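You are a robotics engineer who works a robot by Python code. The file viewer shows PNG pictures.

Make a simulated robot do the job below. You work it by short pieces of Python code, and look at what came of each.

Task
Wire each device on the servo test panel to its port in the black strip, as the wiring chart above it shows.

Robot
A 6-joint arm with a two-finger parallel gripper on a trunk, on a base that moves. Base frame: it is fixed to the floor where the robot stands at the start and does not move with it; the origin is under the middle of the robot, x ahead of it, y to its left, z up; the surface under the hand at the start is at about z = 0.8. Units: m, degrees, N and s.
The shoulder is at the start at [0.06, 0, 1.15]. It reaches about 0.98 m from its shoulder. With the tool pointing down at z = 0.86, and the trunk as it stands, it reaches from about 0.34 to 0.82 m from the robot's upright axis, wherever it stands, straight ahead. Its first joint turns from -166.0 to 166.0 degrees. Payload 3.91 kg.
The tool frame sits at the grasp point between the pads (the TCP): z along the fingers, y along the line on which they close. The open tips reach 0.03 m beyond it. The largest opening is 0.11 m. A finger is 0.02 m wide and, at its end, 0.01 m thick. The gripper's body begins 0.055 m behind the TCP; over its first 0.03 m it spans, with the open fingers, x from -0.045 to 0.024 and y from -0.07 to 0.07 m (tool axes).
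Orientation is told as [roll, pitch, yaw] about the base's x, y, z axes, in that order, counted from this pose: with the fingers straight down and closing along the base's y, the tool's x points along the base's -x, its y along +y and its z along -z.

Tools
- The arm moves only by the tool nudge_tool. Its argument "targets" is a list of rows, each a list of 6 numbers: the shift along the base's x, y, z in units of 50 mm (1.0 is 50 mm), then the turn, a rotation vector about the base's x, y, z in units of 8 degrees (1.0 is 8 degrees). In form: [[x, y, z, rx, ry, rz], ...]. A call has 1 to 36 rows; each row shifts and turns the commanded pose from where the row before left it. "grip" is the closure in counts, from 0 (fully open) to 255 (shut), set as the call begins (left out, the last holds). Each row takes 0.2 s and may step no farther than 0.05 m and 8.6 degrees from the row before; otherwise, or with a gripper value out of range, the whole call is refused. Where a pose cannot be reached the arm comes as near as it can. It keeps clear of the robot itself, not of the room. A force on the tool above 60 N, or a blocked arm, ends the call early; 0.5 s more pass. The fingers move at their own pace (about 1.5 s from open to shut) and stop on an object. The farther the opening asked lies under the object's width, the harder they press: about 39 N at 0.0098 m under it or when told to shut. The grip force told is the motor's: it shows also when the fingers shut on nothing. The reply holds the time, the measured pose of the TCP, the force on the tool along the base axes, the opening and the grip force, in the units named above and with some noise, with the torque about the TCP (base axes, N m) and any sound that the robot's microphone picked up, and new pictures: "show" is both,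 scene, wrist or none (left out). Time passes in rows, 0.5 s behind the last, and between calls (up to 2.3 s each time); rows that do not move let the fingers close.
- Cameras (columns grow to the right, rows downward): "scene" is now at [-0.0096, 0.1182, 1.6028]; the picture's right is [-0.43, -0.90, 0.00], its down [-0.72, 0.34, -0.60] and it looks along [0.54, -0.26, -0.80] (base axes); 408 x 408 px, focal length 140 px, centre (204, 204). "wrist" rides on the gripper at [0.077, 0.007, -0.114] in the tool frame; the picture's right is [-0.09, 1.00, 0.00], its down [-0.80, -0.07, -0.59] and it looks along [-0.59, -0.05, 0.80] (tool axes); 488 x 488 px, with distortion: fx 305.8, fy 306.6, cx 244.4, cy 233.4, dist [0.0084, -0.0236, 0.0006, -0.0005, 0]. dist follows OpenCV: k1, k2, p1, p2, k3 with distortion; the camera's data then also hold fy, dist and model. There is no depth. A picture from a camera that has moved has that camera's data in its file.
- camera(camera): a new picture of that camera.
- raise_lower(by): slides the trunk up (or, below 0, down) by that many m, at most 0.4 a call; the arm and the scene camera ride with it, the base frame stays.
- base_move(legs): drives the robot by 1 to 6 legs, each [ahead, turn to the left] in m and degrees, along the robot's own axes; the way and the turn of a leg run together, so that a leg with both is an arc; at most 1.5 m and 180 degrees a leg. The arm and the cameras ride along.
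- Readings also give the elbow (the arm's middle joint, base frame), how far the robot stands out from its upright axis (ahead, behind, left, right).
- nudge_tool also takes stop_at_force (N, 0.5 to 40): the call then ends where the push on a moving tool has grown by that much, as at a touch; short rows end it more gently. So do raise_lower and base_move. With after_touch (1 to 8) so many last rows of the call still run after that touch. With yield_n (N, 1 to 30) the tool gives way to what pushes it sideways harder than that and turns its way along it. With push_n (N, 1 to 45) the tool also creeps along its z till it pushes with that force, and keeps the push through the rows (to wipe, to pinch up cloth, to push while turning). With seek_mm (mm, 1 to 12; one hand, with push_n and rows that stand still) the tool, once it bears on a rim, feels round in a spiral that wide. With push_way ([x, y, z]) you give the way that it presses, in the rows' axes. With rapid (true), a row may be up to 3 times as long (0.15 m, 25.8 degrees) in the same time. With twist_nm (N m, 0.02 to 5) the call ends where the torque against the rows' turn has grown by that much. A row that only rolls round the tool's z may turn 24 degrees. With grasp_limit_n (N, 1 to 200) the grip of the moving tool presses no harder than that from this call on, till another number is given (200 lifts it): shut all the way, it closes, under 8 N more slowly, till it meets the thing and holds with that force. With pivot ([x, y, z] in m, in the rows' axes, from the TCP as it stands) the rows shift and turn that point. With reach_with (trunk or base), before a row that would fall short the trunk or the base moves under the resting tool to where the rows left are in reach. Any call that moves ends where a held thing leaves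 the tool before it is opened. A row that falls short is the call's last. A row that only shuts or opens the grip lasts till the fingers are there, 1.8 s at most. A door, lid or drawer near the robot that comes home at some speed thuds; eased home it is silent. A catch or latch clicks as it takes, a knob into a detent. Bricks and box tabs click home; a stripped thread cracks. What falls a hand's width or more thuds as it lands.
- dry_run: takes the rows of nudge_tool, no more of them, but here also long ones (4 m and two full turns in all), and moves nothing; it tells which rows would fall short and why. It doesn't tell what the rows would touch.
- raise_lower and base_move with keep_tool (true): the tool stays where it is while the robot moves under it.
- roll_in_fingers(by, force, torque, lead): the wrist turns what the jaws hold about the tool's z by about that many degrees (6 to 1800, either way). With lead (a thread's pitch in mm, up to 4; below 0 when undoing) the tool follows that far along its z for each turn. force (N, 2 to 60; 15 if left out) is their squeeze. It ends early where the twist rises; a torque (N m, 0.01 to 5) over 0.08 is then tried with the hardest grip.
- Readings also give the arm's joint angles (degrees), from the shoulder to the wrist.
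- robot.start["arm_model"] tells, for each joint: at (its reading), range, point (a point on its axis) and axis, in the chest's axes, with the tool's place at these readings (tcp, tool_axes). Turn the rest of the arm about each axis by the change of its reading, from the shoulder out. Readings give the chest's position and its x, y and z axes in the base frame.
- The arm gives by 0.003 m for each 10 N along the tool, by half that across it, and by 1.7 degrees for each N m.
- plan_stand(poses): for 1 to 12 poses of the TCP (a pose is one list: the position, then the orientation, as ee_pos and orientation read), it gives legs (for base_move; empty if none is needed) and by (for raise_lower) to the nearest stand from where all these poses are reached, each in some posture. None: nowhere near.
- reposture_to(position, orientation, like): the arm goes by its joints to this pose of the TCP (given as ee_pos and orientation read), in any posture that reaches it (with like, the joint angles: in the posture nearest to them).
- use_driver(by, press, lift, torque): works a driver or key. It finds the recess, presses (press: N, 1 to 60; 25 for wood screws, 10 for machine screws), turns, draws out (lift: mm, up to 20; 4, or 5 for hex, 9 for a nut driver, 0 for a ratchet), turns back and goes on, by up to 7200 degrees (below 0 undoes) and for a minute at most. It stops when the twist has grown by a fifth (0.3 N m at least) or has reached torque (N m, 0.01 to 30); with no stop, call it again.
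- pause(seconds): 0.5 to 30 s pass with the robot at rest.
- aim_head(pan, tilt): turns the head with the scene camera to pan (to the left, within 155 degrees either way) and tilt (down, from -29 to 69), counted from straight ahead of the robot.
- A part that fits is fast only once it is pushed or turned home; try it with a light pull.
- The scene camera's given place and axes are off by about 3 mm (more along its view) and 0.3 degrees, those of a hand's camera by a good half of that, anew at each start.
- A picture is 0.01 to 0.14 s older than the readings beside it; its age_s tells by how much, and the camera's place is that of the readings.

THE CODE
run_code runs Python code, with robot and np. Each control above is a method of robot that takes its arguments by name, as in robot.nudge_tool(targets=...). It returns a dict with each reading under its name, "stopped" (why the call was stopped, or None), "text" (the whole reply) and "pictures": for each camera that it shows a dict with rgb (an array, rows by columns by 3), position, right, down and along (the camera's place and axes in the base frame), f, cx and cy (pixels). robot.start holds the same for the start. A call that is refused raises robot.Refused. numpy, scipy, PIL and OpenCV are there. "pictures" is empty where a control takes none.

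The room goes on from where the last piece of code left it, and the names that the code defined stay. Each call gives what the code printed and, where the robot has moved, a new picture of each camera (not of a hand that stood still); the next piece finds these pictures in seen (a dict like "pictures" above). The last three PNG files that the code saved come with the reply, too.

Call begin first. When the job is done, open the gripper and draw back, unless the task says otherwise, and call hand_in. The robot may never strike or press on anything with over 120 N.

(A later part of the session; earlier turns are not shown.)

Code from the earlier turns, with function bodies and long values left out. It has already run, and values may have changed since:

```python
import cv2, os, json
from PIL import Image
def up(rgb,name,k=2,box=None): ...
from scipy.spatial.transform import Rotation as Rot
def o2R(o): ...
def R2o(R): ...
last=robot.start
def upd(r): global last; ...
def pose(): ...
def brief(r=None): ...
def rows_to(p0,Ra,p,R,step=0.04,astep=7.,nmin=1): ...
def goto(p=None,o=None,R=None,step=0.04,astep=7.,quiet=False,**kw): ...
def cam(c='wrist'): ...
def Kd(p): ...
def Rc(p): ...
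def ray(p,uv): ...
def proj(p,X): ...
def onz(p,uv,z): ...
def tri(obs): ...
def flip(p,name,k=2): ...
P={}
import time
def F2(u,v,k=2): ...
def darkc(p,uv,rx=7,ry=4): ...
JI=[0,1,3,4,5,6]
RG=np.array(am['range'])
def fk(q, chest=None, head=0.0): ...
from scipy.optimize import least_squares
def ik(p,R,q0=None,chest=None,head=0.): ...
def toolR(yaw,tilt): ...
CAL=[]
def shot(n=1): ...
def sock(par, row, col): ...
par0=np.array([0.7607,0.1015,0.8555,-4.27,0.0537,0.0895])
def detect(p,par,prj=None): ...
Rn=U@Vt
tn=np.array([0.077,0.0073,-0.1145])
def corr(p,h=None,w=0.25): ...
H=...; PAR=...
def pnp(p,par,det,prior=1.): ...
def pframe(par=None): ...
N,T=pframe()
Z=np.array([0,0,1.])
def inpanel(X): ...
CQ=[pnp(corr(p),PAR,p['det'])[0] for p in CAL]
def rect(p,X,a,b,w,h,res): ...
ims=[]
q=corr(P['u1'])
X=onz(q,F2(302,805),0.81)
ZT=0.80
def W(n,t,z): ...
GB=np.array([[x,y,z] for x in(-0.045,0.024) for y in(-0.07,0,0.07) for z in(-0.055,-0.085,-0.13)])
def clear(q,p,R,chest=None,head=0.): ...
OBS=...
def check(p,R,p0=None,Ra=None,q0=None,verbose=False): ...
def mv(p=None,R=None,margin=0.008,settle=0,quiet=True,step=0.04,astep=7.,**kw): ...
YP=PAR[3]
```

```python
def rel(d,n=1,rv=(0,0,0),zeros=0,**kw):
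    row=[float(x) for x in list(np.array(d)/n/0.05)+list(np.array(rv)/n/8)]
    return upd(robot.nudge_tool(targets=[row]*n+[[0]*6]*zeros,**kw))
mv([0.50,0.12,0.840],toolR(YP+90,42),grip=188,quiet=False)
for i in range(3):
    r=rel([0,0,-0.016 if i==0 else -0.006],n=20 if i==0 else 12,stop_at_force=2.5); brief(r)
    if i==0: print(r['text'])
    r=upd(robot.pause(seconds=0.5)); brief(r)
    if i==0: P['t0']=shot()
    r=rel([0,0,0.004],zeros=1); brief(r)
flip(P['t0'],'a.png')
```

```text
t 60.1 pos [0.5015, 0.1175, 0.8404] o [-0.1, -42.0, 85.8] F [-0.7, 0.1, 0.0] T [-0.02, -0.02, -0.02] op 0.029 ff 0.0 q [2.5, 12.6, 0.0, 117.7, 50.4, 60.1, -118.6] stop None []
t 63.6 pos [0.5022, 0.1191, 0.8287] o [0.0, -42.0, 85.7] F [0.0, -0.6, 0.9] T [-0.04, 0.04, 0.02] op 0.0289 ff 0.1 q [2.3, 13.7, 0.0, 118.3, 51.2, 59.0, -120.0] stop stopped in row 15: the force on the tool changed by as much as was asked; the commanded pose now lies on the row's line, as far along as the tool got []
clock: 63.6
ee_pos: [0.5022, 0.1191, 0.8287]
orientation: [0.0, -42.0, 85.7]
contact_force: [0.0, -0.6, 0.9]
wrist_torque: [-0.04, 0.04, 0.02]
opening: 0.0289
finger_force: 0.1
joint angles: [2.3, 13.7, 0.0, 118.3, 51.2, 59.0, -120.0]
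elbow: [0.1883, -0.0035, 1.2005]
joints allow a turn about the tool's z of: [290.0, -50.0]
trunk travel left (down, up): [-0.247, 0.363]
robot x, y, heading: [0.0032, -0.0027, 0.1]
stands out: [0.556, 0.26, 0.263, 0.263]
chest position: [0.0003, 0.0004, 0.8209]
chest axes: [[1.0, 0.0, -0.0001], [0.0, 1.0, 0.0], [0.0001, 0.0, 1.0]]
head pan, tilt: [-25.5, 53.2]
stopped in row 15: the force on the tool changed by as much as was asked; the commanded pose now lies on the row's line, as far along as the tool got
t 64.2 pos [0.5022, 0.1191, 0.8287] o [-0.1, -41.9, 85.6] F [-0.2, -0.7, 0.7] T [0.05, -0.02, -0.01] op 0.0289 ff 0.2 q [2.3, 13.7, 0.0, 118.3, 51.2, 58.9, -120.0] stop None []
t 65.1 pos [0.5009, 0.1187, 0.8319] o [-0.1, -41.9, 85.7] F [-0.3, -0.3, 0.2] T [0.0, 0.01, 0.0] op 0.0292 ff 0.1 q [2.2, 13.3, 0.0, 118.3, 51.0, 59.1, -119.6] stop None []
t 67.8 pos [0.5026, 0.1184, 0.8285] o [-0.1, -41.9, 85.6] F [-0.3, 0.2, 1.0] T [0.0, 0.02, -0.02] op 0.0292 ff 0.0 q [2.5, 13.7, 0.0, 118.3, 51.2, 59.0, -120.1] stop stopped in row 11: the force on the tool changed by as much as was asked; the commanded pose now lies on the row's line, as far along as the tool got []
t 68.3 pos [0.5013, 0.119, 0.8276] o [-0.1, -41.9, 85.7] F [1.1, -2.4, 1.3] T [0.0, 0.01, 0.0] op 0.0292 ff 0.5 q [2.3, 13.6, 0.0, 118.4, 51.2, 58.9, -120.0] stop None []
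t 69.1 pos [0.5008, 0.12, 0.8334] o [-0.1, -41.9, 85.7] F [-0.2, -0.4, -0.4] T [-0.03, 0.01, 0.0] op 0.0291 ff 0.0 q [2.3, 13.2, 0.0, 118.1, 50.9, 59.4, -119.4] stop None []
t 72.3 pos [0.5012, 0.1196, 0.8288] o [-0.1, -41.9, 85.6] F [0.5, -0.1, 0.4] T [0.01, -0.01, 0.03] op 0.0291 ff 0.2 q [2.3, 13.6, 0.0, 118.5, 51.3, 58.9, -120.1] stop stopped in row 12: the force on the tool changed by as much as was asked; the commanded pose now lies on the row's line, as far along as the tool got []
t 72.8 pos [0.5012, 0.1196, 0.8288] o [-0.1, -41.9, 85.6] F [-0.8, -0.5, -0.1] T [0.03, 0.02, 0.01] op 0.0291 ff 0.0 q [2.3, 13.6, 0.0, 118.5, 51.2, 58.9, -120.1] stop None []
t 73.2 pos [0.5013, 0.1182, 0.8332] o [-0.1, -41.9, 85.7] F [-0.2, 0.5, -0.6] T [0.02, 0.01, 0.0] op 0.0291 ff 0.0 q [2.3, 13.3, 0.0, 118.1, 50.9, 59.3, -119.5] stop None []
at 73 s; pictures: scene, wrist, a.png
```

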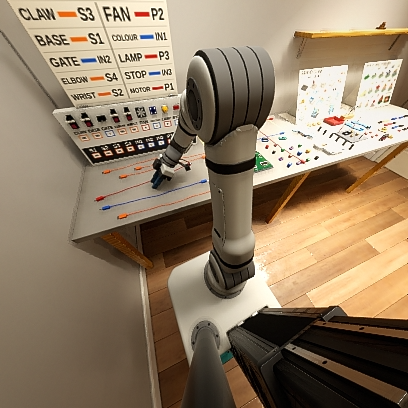

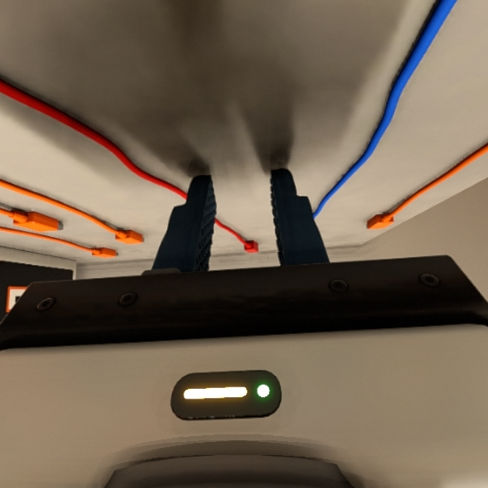

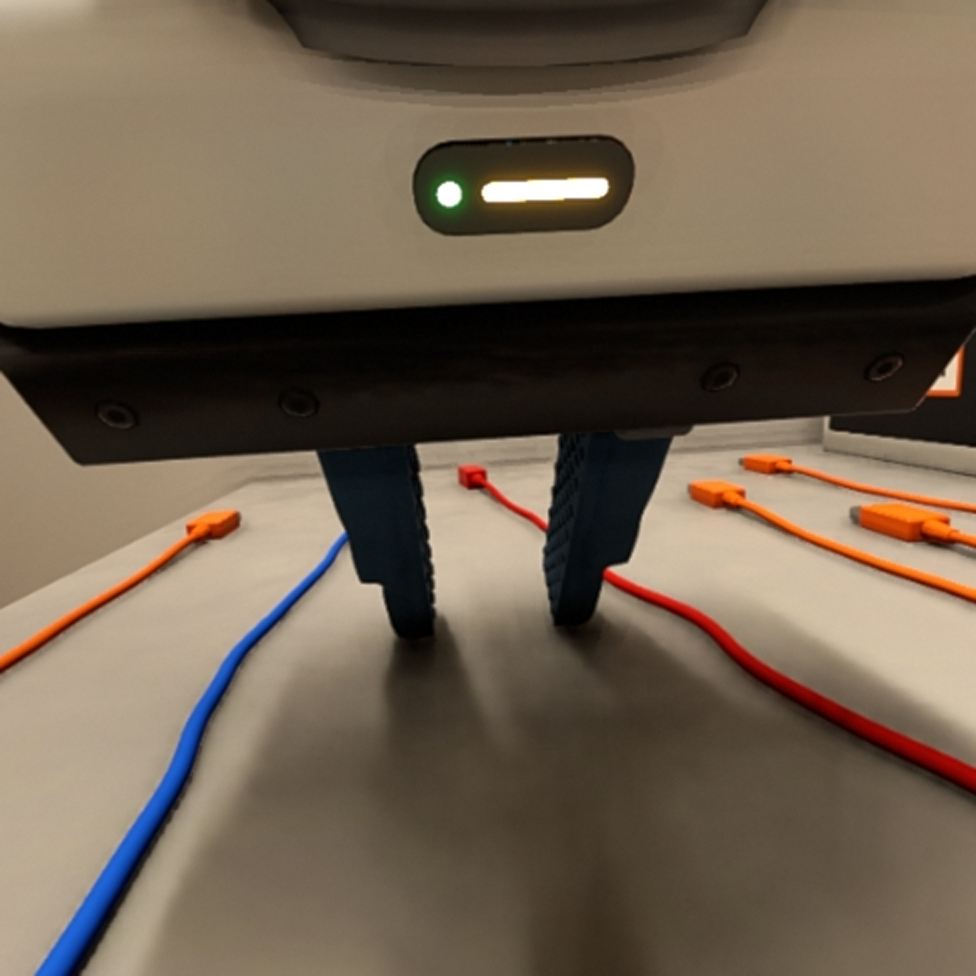

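```python
mv([0.50,0.12,0.88],grip=100)
mv([0.49,0.355,0.865],toolR(YP+90,8),quiet=False); P['rb1']=shot()
mv([0.49,0.36,0.86],toolR(YP+90,35),quiet=False); P['rb2']=shot()
q=corr(P['rb1'])
Image.fromarray(rect(q,np.array([0.493,0.35,0.808]),-T,-N,400,550,0.0001)).save('a.png')
flip(P['rb2'],'b.png')
```

```text
t 75.9 pos [0.4868, 0.3565, 0.8657] o [0.3, -8.0, 85.6] F [0.5, 0.1, 0.0] T [-0.03, -0.01, -0.01] op 0.067 ff 0.0 q [-37.6, 21.6, 0.0, 91.5, 6.9, 61.8, -50.9] stop None []
t 77.6 pos [0.4917, 0.3595, 0.8604] o [0.1, -35.2, 85.2] F [0.5, -0.7, 0.3] T [-0.02, 0.04, 0.0] op 0.067 ff 0.1 q [-29.9, 16.9, 0.0, 105.3, 42.6, 44.6, -83.1] stop None []
at 78 s; pictures: scene, wrist, a.png, b.png
```

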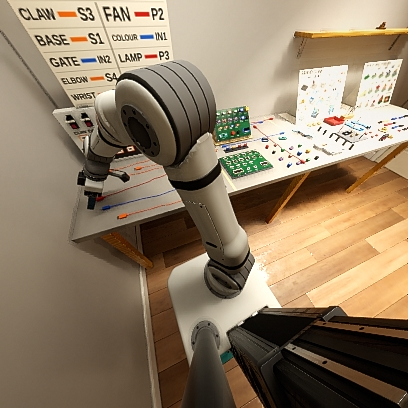

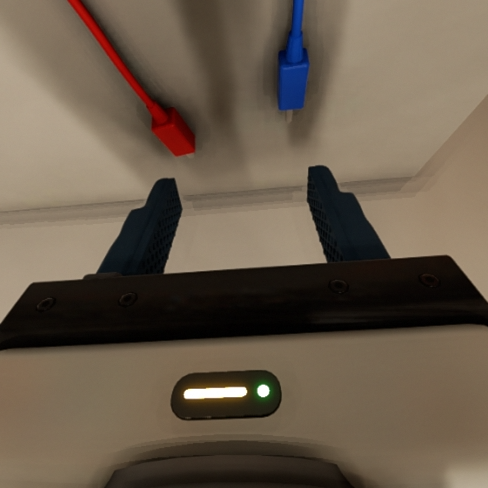

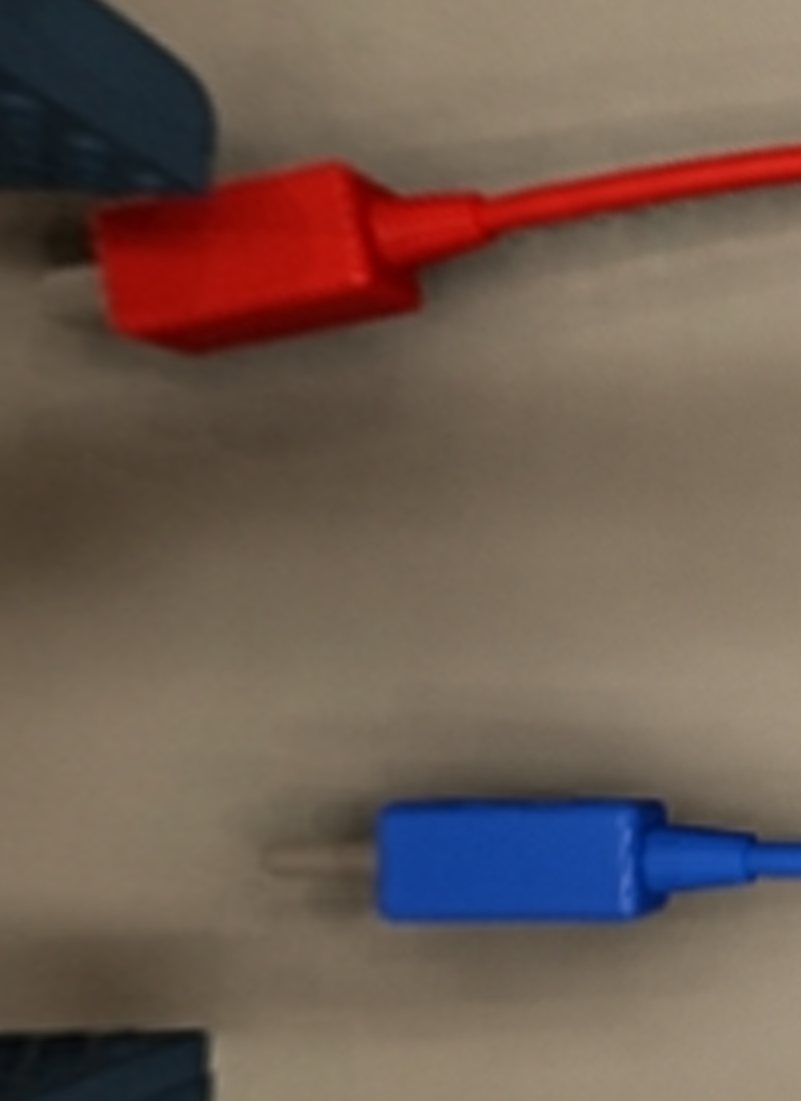

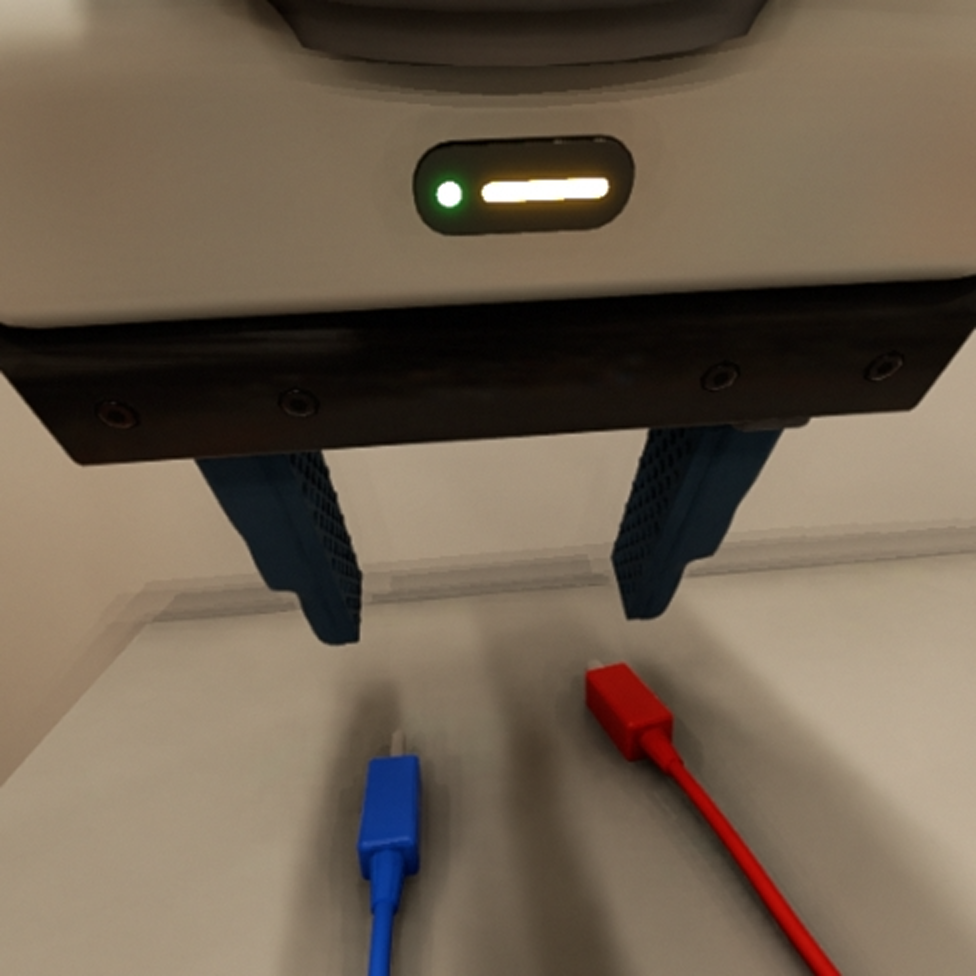

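```python
DIM={'o':[0.026,0.016,0.008,0.010],'b':[0.026,0.012,0.009,0.014],'r':[0.026,0.013,0.011,0.010]}  # L,W,H,tip
def chroma(rgb,c):
    a=rgb.astype(np.float32); R,G,B=a[...,0],a[...,1],a[...,2]
    if c=='o': return np.clip(((R-B)/(R+B+8)-0.28)/0.5,0,1)*np.clip((R-G)/(R+G+8)/0.2,0,1)
    if c=='r': return np.clip(((R-G)/(R+G+8)-0.12)/0.6,0,1)
    return np.clip(((B-R)/(R+B+8)+0.1)/0.65,0,1)*np.clip(((B-G)/(B+G+8)-0.05)/0.15,0,1)
_sph=np.array([[a,b,c] for a in(0,.6,1) for b in(0,.6,1) for c in(0,.6,1) if a+b+c>0]); _sph=np.unique((_sph/np.linalg.norm(_sph,axis=1)[:,None]).round(3),axis=0)
def plugparts(d,rr=0.001):
    L,Wd,Hh=d[:3]
    body=np.vstack([(np.array([L/2-rr,Wd/2-rr,Hh/2-rr])+_sph*rr)*np.array([a,b,c]) for a in(-1,1) for b in(-1,1) for c in(-1,1)])
    th=np.linspace(0,2*np.pi,17)[:-1]
    ring=lambda x,r:np.c_[np.full(16,x),r*np.cos(th),r*np.sin(th)]
    return [body,np.vstack([ring(-L/2,0.0034),ring(-L/2-0.010,0.0025)])]
def sdpoly(pts,G):
    h=cv2.convexHull(pts.astype(np.float32),returnPoints=False)[:,0]; V=pts[h]; E=np.roll(V,-1,0)-V
    n=np.c_[E[:,1],-E[:,0]]; ln=np.linalg.norm(n,axis=1); k=ln>1e-6; n=n[k]/ln[k,None]; V=V[k]
    if ((V.mean(0)-V[0])@n[0])>0: n=-n
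    return (G@n.T-(V*n).sum(1)).max(1)
def plug_sd(q,X,Rp,d,G):
    return np.min([sdpoly(proj(q,X+v@Rp.T),G) for v in plugparts(d)],0)
def silres(q,X,Rp,d,G,A,sig=0.7):
    return 1/(1+np.exp(np.clip(plug_sd(q,X,Rp,d,G)/sig*1.7,-30,30)))-A
def region(q,X,Rp,d,c,m=8):
    uv=proj(q,X+np.vstack(plugparts(d))@Rp.T); lo=np.maximum(uv.min(0)-m,0).astype(int); hi=np.minimum(uv.max(0)+m,487).astype(int)
    G=np.stack(np.meshgrid(np.arange(lo[0],hi[0]+1),np.arange(lo[1],hi[1]+1)),-1).reshape(-1,2)
    sd=plug_sd(q,X,Rp,d,G.astype(float))
    # leave out the cable behind the relief and the dark fingers
    e=proj(q,X+Rp@np.array([-d[0]/2-0.012,0,0])); rr=0.0055*q['f']/np.linalg.norm(X-q['position'])
    k=(sd<m)&(np.linalg.norm(G-e,axis=1)>rr)
    a=q['rgb'].astype(float); fing=((a.max(2)<70)&(a[...,2]>=a[...,0]-3)&(a[...,2]<1.75*a[...,1]+3)).astype(np.uint8)
    fing=cv2.dilate(cv2.morphologyEx(fing,cv2.MORPH_OPEN,np.ones((3,3),np.uint8)),np.ones((3,3),np.uint8))
    k&=fing[G[:,1],G[:,0]]==0
    G=G[k]; return G.astype(float),chroma(q['rgb'],c)[G[:,1],G[:,0]]
def Rplug(yaw,pitch=0,roll=0): return Rot.from_euler('ZYX',[yaw,-pitch,roll],degrees=True).as_matrix()
def fit_table(qs,c,xy,yaw,free=False,d=None):
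    d=list(DIM[c] if d is None else d); x=np.array([xy[0]*1000,xy[1]*1000,yaw]+([v*1000 for v in d[:3]] if free else []),float)
    def un(x):
        dd=list(x[3:6]/1000) if free else d
        return np.array([x[0]/1000,x[1]/1000,ZT+dd[2]/2]),Rplug(x[2]),dd
    for m,sig in((16,2.5),(8,1.2),(4,0.7)):
        RG_=[region(q,*un(x),c,m) for q in qs]
        s=least_squares(lambda x:np.concatenate([silres(q,*un(x),G,A,sig) for q,(G,A) in zip(qs,RG_)]),x,diff_step=None,max_nfev=25); x=s.x
    return un(x)[0],x[2],un(x)[2],np.sqrt(np.mean(s.fun**2))
def overlay(q,X,Rp,d,k=5,half=50):
    c=proj(q,X); x0=int(np.clip(c[0]-half,0,488-2*half)); y0=int(np.clip(c[1]-half,0,488-2*half))
    im=cv2.resize(q['rgb'][y0:y0+2*half,x0:x0+2*half],None,fx=k,fy=k,interpolation=cv2.INTER_CUBIC)
    for v in plugparts(d):
        uv=(proj(q,X+v@Rp.T)-[x0,y0]+0.5)*k-0.5
        cv2.polylines(im,[cv2.convexHull((uv*16).astype(np.int32))],True,(0,255,0),1,cv2.LINE_AA,4)
    return im[::-1,::-1].copy()
t0=time.time(); ims=[]
qs=[corr(P['rb1']),corr(P['rb2'])]
for c,xy,yaw,qq in [('b',(0.462,0.341),85,qs),('r',(0.523,0.362),98,qs),('o',(0.628,0.257),85,[corr(P['u1'])]),('o',(0.658,0.18),85,[corr(P['u1']),CQ[7],CQ[9]])]:
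    X,yw,d,e=fit_table(qq,c,xy,yaw,True); print(c,X,yw,np.array(d)*1000,e)
    ims.append(np.vstack([overlay(q,X,Rplug(yw),d,3) for q in (qq*2)[:2]]))
print(time.time()-t0)
Image.fromarray(np.hstack(ims)).save('a.png')
```

```text
b [0.4615 0.3417 0.8044] 85.90029480802872 [26.4667 11.6824  8.7328] 0.13677862099085625
r [0.5242 0.3627 0.8057] 95.72842286898249 [26.0231 12.8124 11.4   ] 0.11252390502298512
o [0.6292 0.2577 0.8046] 86.32372241971179 [25.8931 15.4109  9.1409] 0.06443145069350473
o [0.6601 0.1811 0.8048] 85.509344019752 [25.4601 14.6654  9.5641] 0.08791236582209638
5.7056403160095215
at 78 s; pictures: a.png
```

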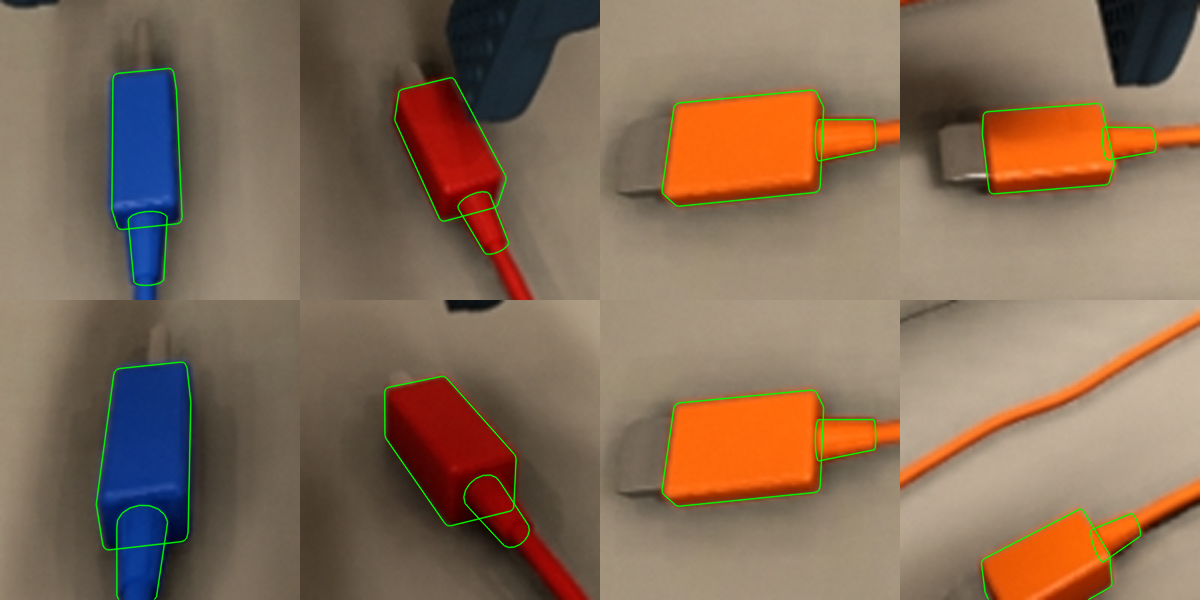

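```python
DIM={'o':[0.026,0.0155,0.0092,0.010],'b':[0.026,0.0117,0.0088,0.014],'r':[0.026,0.0128,0.0112,0.010]}
TILT=42.
def grip_for(w): return int(np.clip(round(255*(1-w/0.11)),0,255))
def grasp_pose(X,yaw,h=0.0007,back=0.005,tilt=None):
    R=toolR(yaw,TILT if tilt is None else tilt); f=np.array([np.cos(np.radians(yaw)),np.sin(np.radians(yaw)),0])
    K=np.array([X[0],X[1],ZT+h])-back*f
    return K-R@np.array([0.01,0,0.03]),R
mv([0.55,0.30,0.90],toolR(YP+60,30),grip=grip_for(0.04))
X0=np.array([0.70,0.333,0.8045])
p,R=grasp_pose(X0,YP+70,0.05,-0.01)
check(p,R,verbose=True)
mv(p,R,quiet=False); s1=shot(); q=corr(s1)
X,yw,d,e=fit_table([q],'o',X0,YP+96); print(X,inpanel(X),yw-YP,e)
flip(s1,'a.png'); Image.fromarray(overlay(q,X,Rplug(yw),d)).save('b.png')
```

```text
[-19.  35.   0.  77.  42.  46. -70.] {'d': np.float64(0.0015), 'w': 'body/dev'} set()
Traceback (most recent call last):
  File "code16", line 13, in <module>
    mv(p,R,quiet=False); s1=shot(); q=corr(s1)
    ~~^^^^^^^^^^^^^^^^^
  File "code12", line 41, in mv
    if bad or w['d']<margin: raise RuntimeError(f'path {np.round(q)} {w} {bad}')
                             ^^^^^^^^^^^^^^^^^^^^^^^^^^^^^^^^^^^^^^^^^^^^^^^^^^^
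RuntimeError: path [-19.  35.   0.  77.  42.  46. -70.] {'d': np.float64(0.0015), 'w': 'body/dev'} set()
at 79 s; pictures: scene, wrist
```

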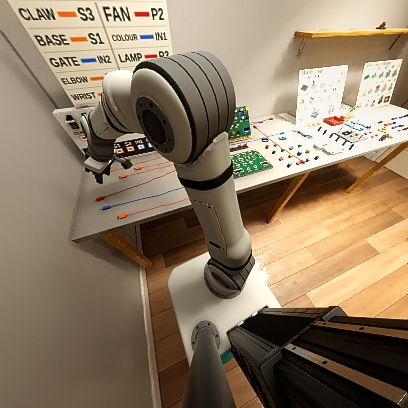

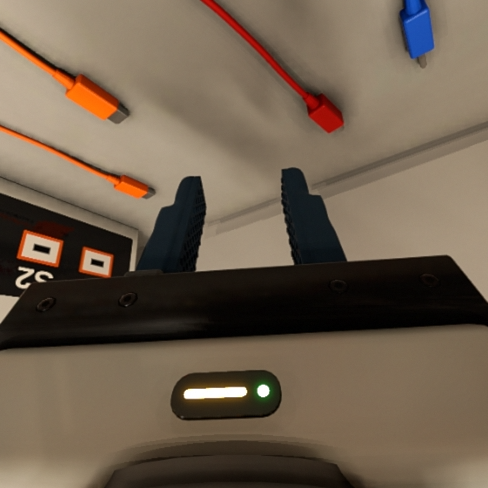

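```python
p,R=grasp_pose(X0,YP+45,0.035,-0.005,25)
check(p,R,verbose=True)
mv(p,R,quiet=False); s1=shot(); q=corr(s1)
X,yw,d,e=fit_table([q],'o',X0,YP+96); print(X,inpanel(X),yw-YP,e)
Image.fromarray(overlay(q,X,Rplug(yw),d,5,80)).save('b.png')
for yy in (60,70,80):
    for h in (0.001,0.02):
        check(*grasp_pose(X,YP+yy,h),verbose=True)
```

```text
[-26.  37.   0.  69.   8.  50. -19.] {'d': np.float64(0.0076), 'w': 'body/dev'} set()
Traceback (most recent call last):
  File "code17", line 4, in <module>
    mv(p,R,quiet=False); s1=shot(); q=corr(s1)
    ~~^^^^^^^^^^^^^^^^^
  File "code12", line 41, in mv
    if bad or w['d']<margin: raise RuntimeError(f'path {np.round(q)} {w} {bad}')
                             ^^^^^^^^^^^^^^^^^^^^^^^^^^^^^^^^^^^^^^^^^^^^^^^^^^^
RuntimeError: path [-26.  37.   0.  69.   8.  50. -19.] {'d': np.float64(0.0076), 'w': 'body/dev'} set()
at 79 s; pictures: none, as the robot has not moved
```

```python
p,R=grasp_pose(X0-0.03*N,YP+45,0.035,-0.005,25)
check(p,R,verbose=True)
mv(p,R,quiet=False); s1=shot(); q=corr(s1)
X,yw,d,e=fit_table([q],'o',X0,YP+96); print(X,inpanel(X),yw-YP,e)
Image.fromarray(overlay(q,X,Rplug(yw),d,5,80)).save('b.png')
for yy in (60,70,80):
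    for h in (0.001,0.02):
        check(*grasp_pose(X,YP+yy,h),verbose=True)
```

```text
[-27.  33.   0.  76.   8.  47. -17.] {'d': np.float64(0.0366), 'w': 'body/dev'} set()
t 80.7 pos [0.6716, 0.3334, 0.8669] o [-0.1, -25.1, 40.3] F [0.1, -0.4, 0.1] T [-0.01, 0.01, 0.01] op 0.04 ff 0.0 q [-27.0, 33.0, 0.0, 76.0, 7.7, 46.7, -17.4] stop None []
[0.7004 0.3279 0.8046] [-0.0782  0.2187  0.8046] 95.24541270205094 0.08677151799068716
[-20.  33.   0.  87.  47.  32. -70.] {'d': np.float64(0.0281), 'w': 'body/panel'} set()
[-20.  32.   0.  86.  44.  34. -67.] {'d': np.float64(0.0264), 'w': 'body/dev'} set()
[-18.  35.   0.  83.  48.  41. -79.] {'d': np.float64(0.0197), 'w': 'body/panel'} set()
[-18.  34.   0.  82.  47.  43. -77.] {'d': np.float64(0.0154), 'w': 'body/dev'} set()
[-16.  38.   0.  78.  48.  51. -86.] {'d': np.float64(0.0095), 'w': 'fore/dev'} set()
[-16.  37.   0.  76.  47.  52. -84.] {'d': np.float64(0.0091), 'w': 'body/dev'} set()
at 81 s; pictures: scene, wrist, b.png
```

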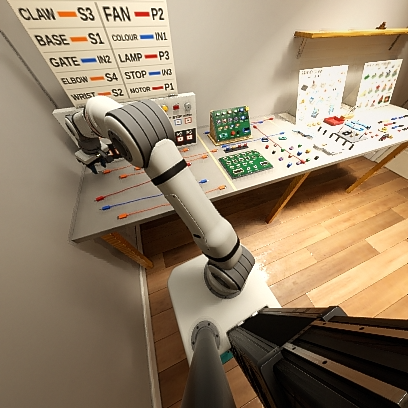

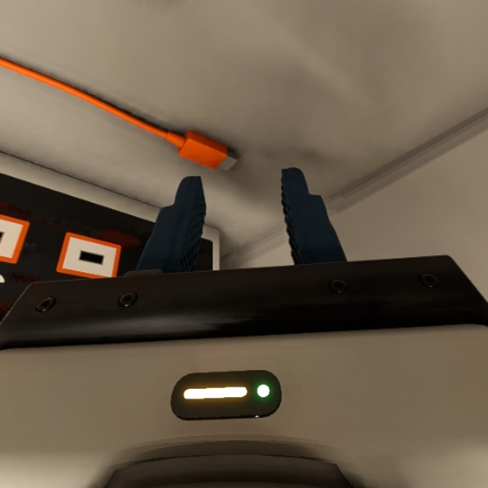

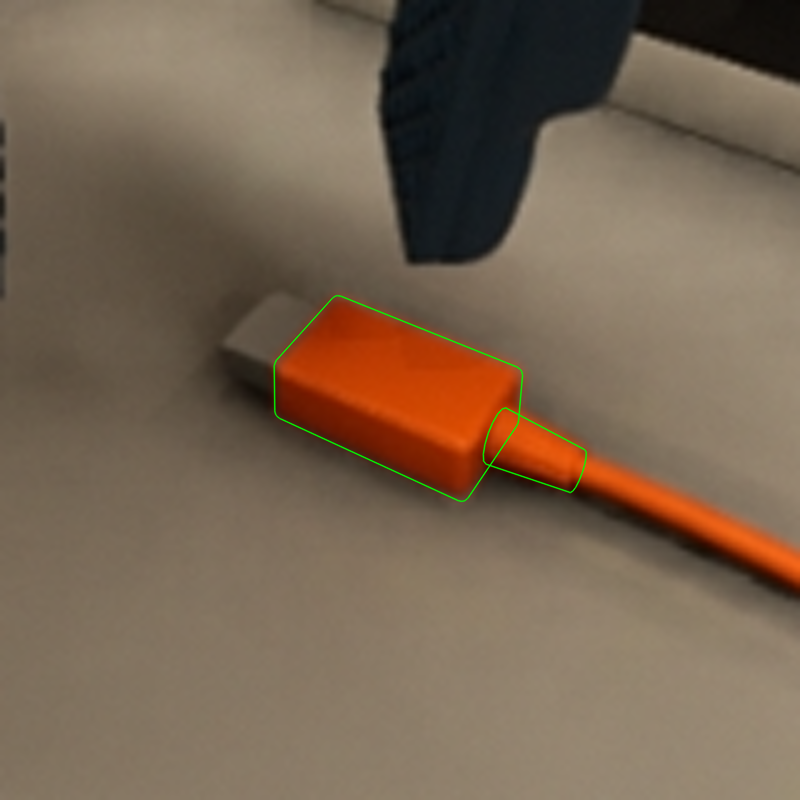

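```python
yg=YP+73
mv(*grasp_pose(X-0.03*N,yg,0.018))
mv(*grasp_pose(X,yg,0.016),quiet=False,settle=1)
s1=shot(); q=corr(s1); X2,yw2,d,e=fit_table([q],'o',X,yw); print(X2,yw2-YP,e)
def tcp_est(s):
    q=corr(s); Rw=Rc(q)@Rot.from_rotvec(H[:3]).as_matrix().T; R=Rw@Rn.T
    return q['position']-Rw@H[3:6]-R@tn,R
pe,Re=tcp_est(s1); pg,Rg=grasp_pose(X2,yg,0.004); print(pg-pe)
r=rel(pg-pe,n=3,stop_at_force=4); brief()
r=rel([0,0,-0.007],n=10,stop_at_force=2.5); brief()
rel([0,0,0.0006],zeros=1); s2=shot()
r=upd(robot.nudge_tool(targets=[[0]*6]*8,grip=255,grasp_limit_n=10)); brief()
s3=shot()
def crop(s,k=4,box=(180,80,310,230)): return cv2.resize(s['rgb'][box[1]:box[3],box[0]:box[2]],None,fx=k,fy=k,interpolation=cv2.INTER_CUBIC)[::-1,::-1]
Image.fromarray(np.hstack([crop(s2),crop(s3)])).save('a.png')
```

```text
t 83.2 pos [0.6942, 0.3112, 0.8454] o [0.3, -42.2, 68.8] F [-0.3, 0.0, 0.0] T [-0.07, 0.0, -0.02] op 0.04 ff 0.2 q [-17.4, 35.7, 0.0, 80.2, 47.2, 45.9, -80.0] stop None []
t 84.3 pos [0.6943, 0.3111, 0.845] o [-0.6, -42.1, 68.7] F [-0.2, -0.3, -0.1] T [0.0, 0.0, 0.0] op 0.04 ff 0.0 q [-17.5, 35.4, 0.0, 80.6, 47.1, 44.9, -79.8] stop None []
[0.6982 0.3261 0.8046] 95.62453510849055 0.1176569448342922
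[-0.0029 -0.0016 -0.0121]
t 85.7 pos [0.6927, 0.3102, 0.8328] o [-0.4, -42.1, 68.7] F [0.1, 0.6, 0.5] T [-0.03, -0.02, 0.0] op 0.04 ff 0.0 q [-17.5, 35.7, 0.0, 82.1, 48.5, 43.7, -81.8] stop None []
t 88.2 pos [0.6924, 0.3102, 0.8285] o [-0.2, -42.0, 68.6] F [0.1, -0.9, 1.3] T [-0.02, 0.03, -0.01] op 0.04 ff 0.3 q [-17.5, 36.0, 0.0, 82.3, 48.9, 43.5, -82.2] stop stopped in row 10: the force on the tool changed by as much as was asked; the commanded pose now lies on the row's line, as far along as the tool got []
t 92.8 pos [0.6926, 0.3106, 0.8296] o [-0.2, -41.9, 68.6] F [-1.2, 0.5, 0.2] T [0.04, -0.02, -0.02] op 0.0156 ff 8.6 q [-17.5, 35.9, 0.0, 82.2, 48.5, 43.6, -81.9] stop None []
at 93 s; pictures: scene, wrist, a.png
```

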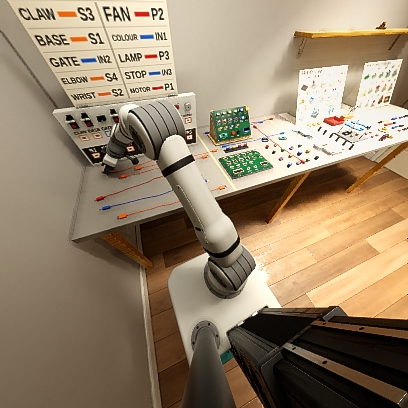

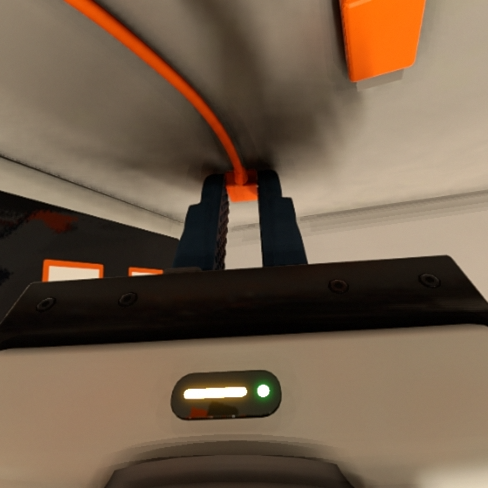

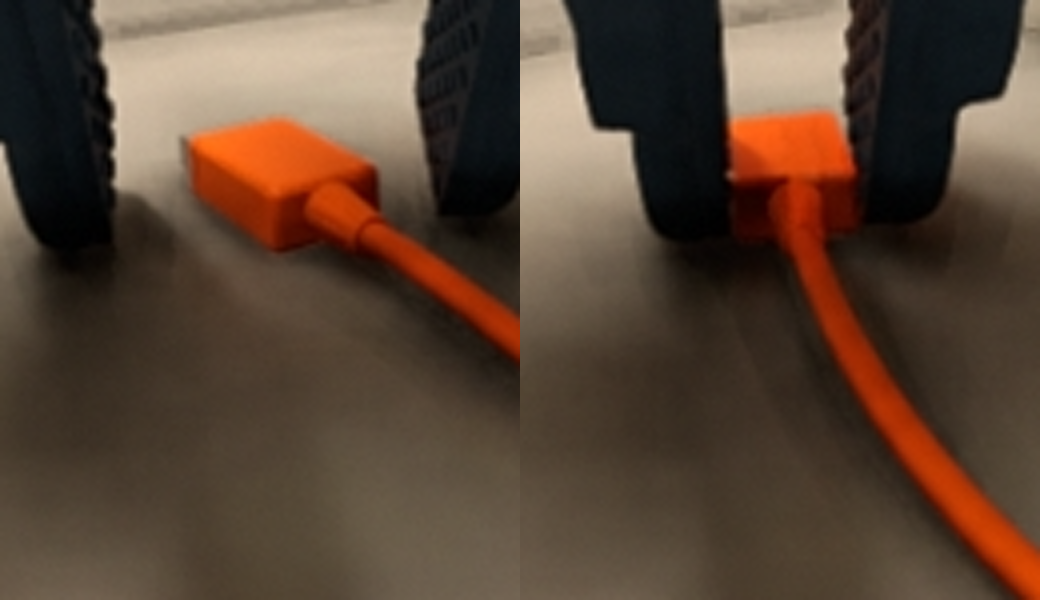

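```python
def toolcam(s):
    q=dict(s); q['position']=tn+Rn@H[3:6]; q['right'],q['down'],q['along']=(Rn@Rot.from_rotvec(H[:3]).as_matrix()).T; return q
ca,sa=np.cos(np.radians(TILT)),np.sin(np.radians(TILT))
RP0=np.array([[-ca,0,sa],[0,1,0],[-sa,0,-ca]]).T
def hand_pose(x,d):
    X=np.array([0.01,0,0.03])+RP0@(np.array([0.005,0,d[2]/2-0.0007])+x[:3]/1000)
    return X,RP0@Rplug(x[3],x[4],x[5])
def fit_hand(s,c,x0=None,sg=(3,0.7,0.5,0.5,2.,0.5),d=None,mu=None):
    q=toolcam(s); d=DIM[c] if d is None else d; x=np.zeros(6) if x0 is None else np.array(x0,float); sg=np.array(sg); mu=np.zeros(6) if mu is None else mu
    for m,sig in((10,1.5),(4,0.7)):
        G,A=region(q,*hand_pose(x,d),d,c,m)
        r=least_squares(lambda x:np.r_[silres(q,*hand_pose(x,d),d,G,A,sig),0.6*(x-mu)/sg],x,max_nfev=25); x=r.x
    return x,np.sqrt(np.mean(r.fun[:-6]**2))
def hand_ov(s,c,x,d=None,k=6,half=40):
    d=DIM[c] if d is None else d
    return overlay(toolcam(s),*hand_pose(x,d),d,k,half)
r=upd(robot.nudge_tool(targets=[[0]*6]*5,grip=255,grasp_limit_n=200)); brief(); s4=shot()
rel(0.012*Z,n=2); rel(-0.03*N+0.02*Z,n=2); brief(); s5=shot()
ims=[]
for s in (s3,s4,s5):
    x,e=fit_hand(s,'o'); print(x.round(2),e); ims.append(hand_ov(s,'o',x))
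Image.fromarray(np.hstack(ims)).save('a.png')
```

```text
t 94.4 pos [0.6928, 0.3106, 0.8291] o [-0.2, -41.9, 68.6] F [0.5, 0.1, -0.1] T [0.0, -0.01, -0.01] op 0.015 ff 38.0 q [-17.5, 36.0, 0.0, 82.1, 48.5, 43.6, -81.9] stop None []
t 96.7 pos [0.6611, 0.3147, 0.8593] o [-0.2, -41.9, 68.6] F [-0.8, -0.8, -0.8] T [0.01, 0.06, 0.02] op 0.015 ff 38.5 q [-18.8, 30.5, 0.0, 86.8, 47.6, 43.4, -79.8] stop None []
[ 1.3   1.64  1.68  1.24 -1.97 -0.03] 0.13679009441928155
[ 2.26  1.54  1.3   0.83 -1.64 -0.16] 0.12477700918335259
[ 4.51  1.44  0.88  0.72 -3.3   0.07] 0.09509529510526765
at 97 s; pictures: scene, wrist, a.png
```

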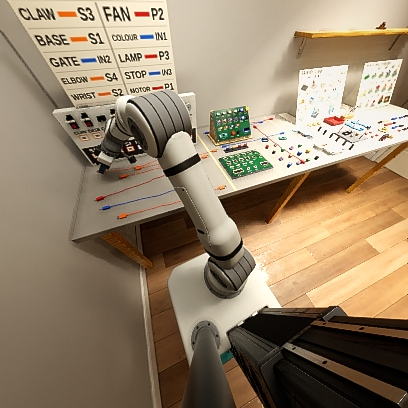

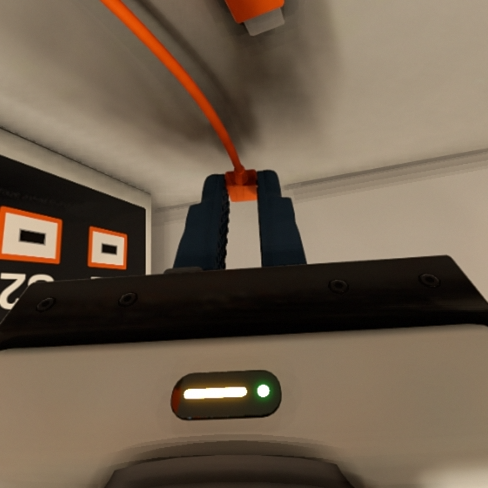

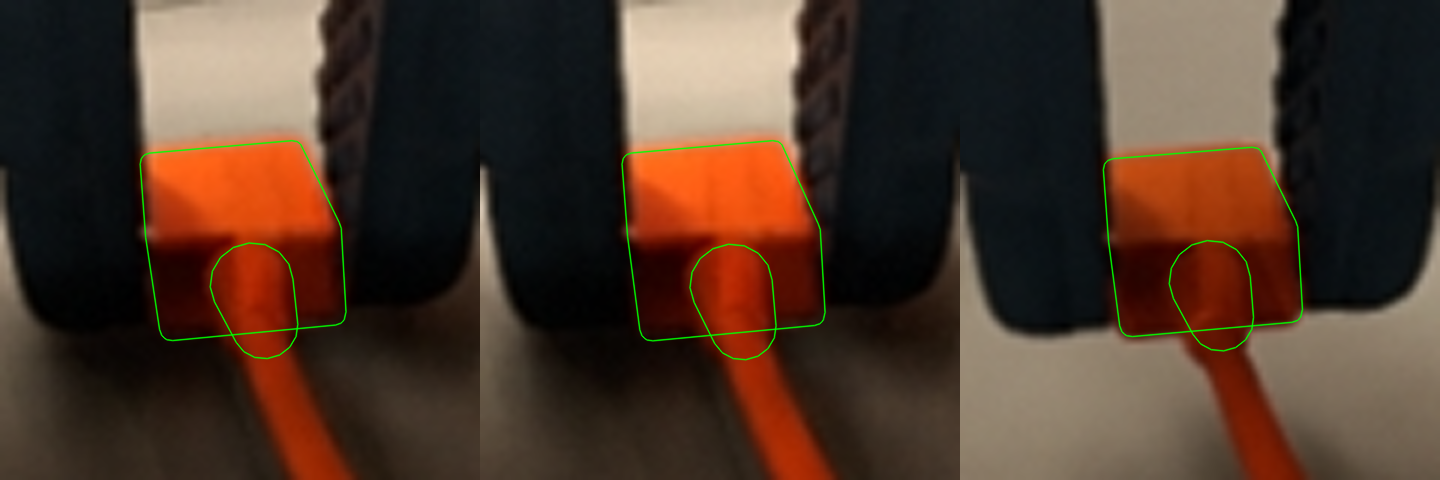

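```python
RI=toolR(YP,TILT)
mv(W(-0.13,0.17,0.93),toolR(YP+40,TILT))
mv(W(-0.10,0.10,1.02),toolR(YP+10,TILT))
mv(W(-0.11,0.0,1.15),RI)
mv(W(-0.12,-0.02,1.28),RI,quiet=False)
upd(robot.pause(seconds=2)); sc=cam('scene'); up(sc['rgb'],'a.png',4,(40,20,280,240))
s6=shot(); x,e=fit_hand(s6,'o'); print(x.round(2),e)
```

```text
t 103.4 pos [0.6388, 0.0938, 1.2799] o [0.1, -41.8, -4.6] F [-0.1, -0.3, 0.3] T [-0.01, 0.01, 0.03] op 0.015 ff 38.6 q [-13.4, 21.6, 0.0, 31.4, -11.8, 86.6, 14.3] stop None []
[ 5.73  1.45  0.29  0.69 -3.85  0.04] 0.12730378229924483
at 107 s; pictures: scene, wrist, a.png
```

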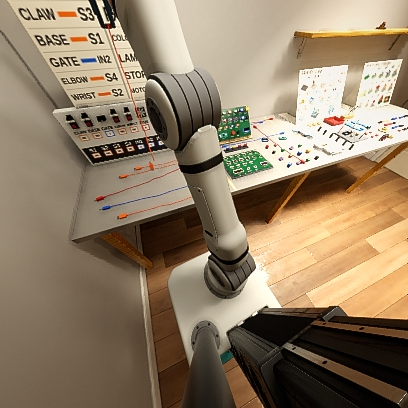

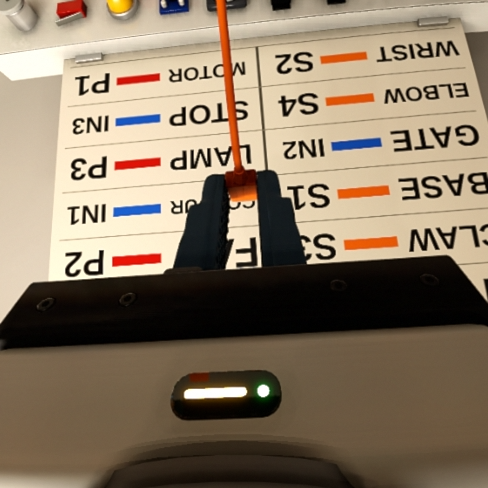

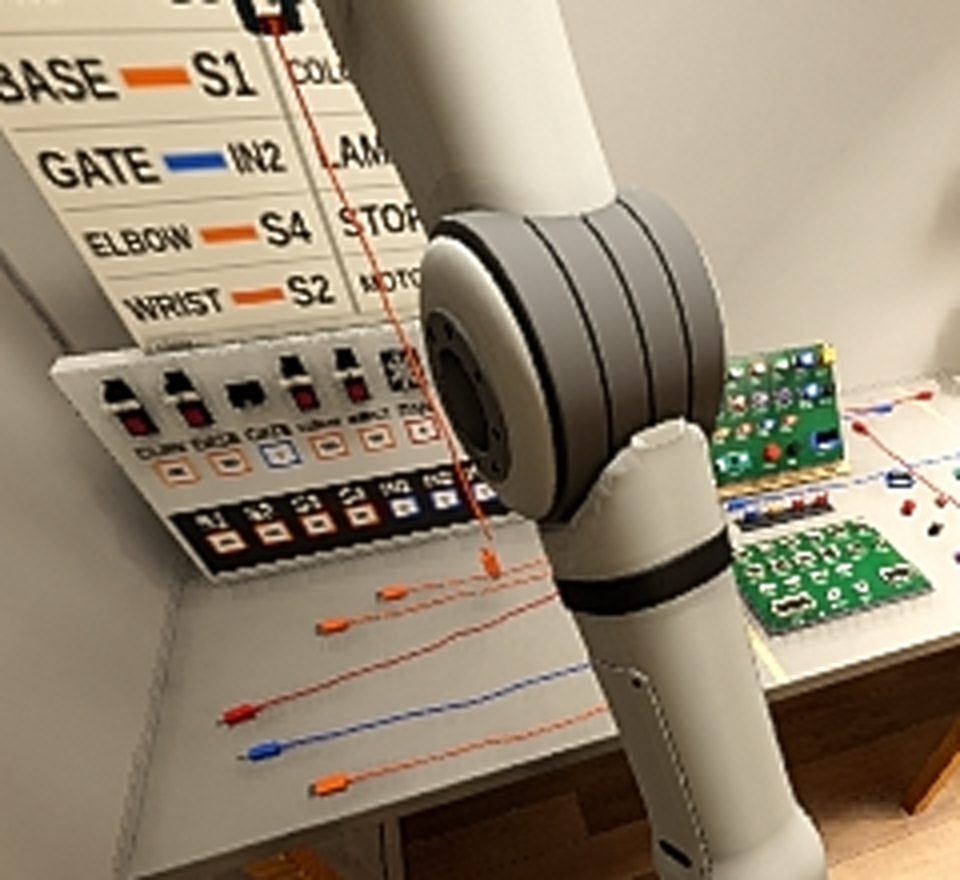

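```python
o,v=ray(sc,(162.0,160.3))
for n_ in (-0.12,-0.13,-0.14,-0.15,-0.16):
    lam=(n_-inpanel(o)[0])/(v@N); print(inpanel(o+v*lam))
print(inpanel(pose()[0]))
q=corr(s6); 
for uv in [(221,2),(228,80),(235,150)]:
    o,v=ray(q,uv); print([inpanel(o+v*l).round(3) for l in (0.14,0.16,0.18,0.2)])
```

```text
[-0.12   -0.0635  0.8306]
[-0.13   -0.0632  0.8375]
[-0.14   -0.0629  0.8443]
[-0.15   -0.0627  0.8511]
[-0.16   -0.0624  0.858 ]
[-0.1213 -0.0195  1.2799]
[array([-0.165, -0.017,  1.209]), array([-0.152, -0.019,  1.194]), array([-0.138, -0.02 ,  1.179]), array([-0.125, -0.021,  1.164])]
[array([-0.147, -0.018,  1.227]), array([-0.131, -0.019,  1.215]), array([-0.116, -0.021,  1.203]), array([-0.1  , -0.022,  1.19 ])]
[array([-0.132, -0.018,  1.251]), array([-0.114, -0.019,  1.242]), array([-0.096, -0.021,  1.233]), array([-0.079, -0.022,  1.224])]
at 107 s; pictures: none, as the robot has not moved
```

```python
def path(pts,R=None,step=0.012,**kw):
    p0,Ra=pose(); R=Ra if R is None else R; rows=[]; q=None; pp=p0; RR=Ra
    for p in pts:
        q,w,bad=check(np.array(p),R,pp,RR,q)
        if bad or w['d']<0.008: raise RuntimeError(f'path {p} {np.round(q)} {w} {bad}')
        rows+=rows_to(pp,RR,p,R,step); pp=np.array(p); RR=R
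    while rows:
        r=upd(robot.nudge_tool(targets=[[float(x) for x in w] for w in rows[:36]],**kw)); rows=rows[36:]
        if r['stopped']: brief(r); raise RuntimeError('stopped')
    return r
path([W(-0.165,-0.03,1.28)],step=0.005); upd(robot.pause(seconds=10))
path([W(-0.165,-0.03,1.262),W(-0.165,0.0,1.24),W(-0.17,0.17,1.07),W(-0.15,0.225,1.01),W(-0.11,0.243,0.96),W(-0.08,0.243,0.91)],RI); brief()
sc=cam('scene'); up(sc['rgb'],'a.png',4,(40,80,280,240))
s7=shot(); flip(s7,'b.png'); x,e=fit_hand(s7,'o'); print(x.round(2),e)
```

```text
t 131.1 pos [0.6996, 0.3494, 0.9118] o [0.1, -42.0, -4.1] F [-0.3, -0.2, 0.0] T [-0.01, -0.01, 0.04] op 0.015 ff 38.6 q [-35.5, 33.7, 0.0, 73.0, -37.1, 45.0, 59.8] stop None []
[ 4.08  1.33  0.91  0.43 -2.4   0.3 ] 0.17727059463187356
at 132 s; pictures: scene, wrist, a.png, b.png
```

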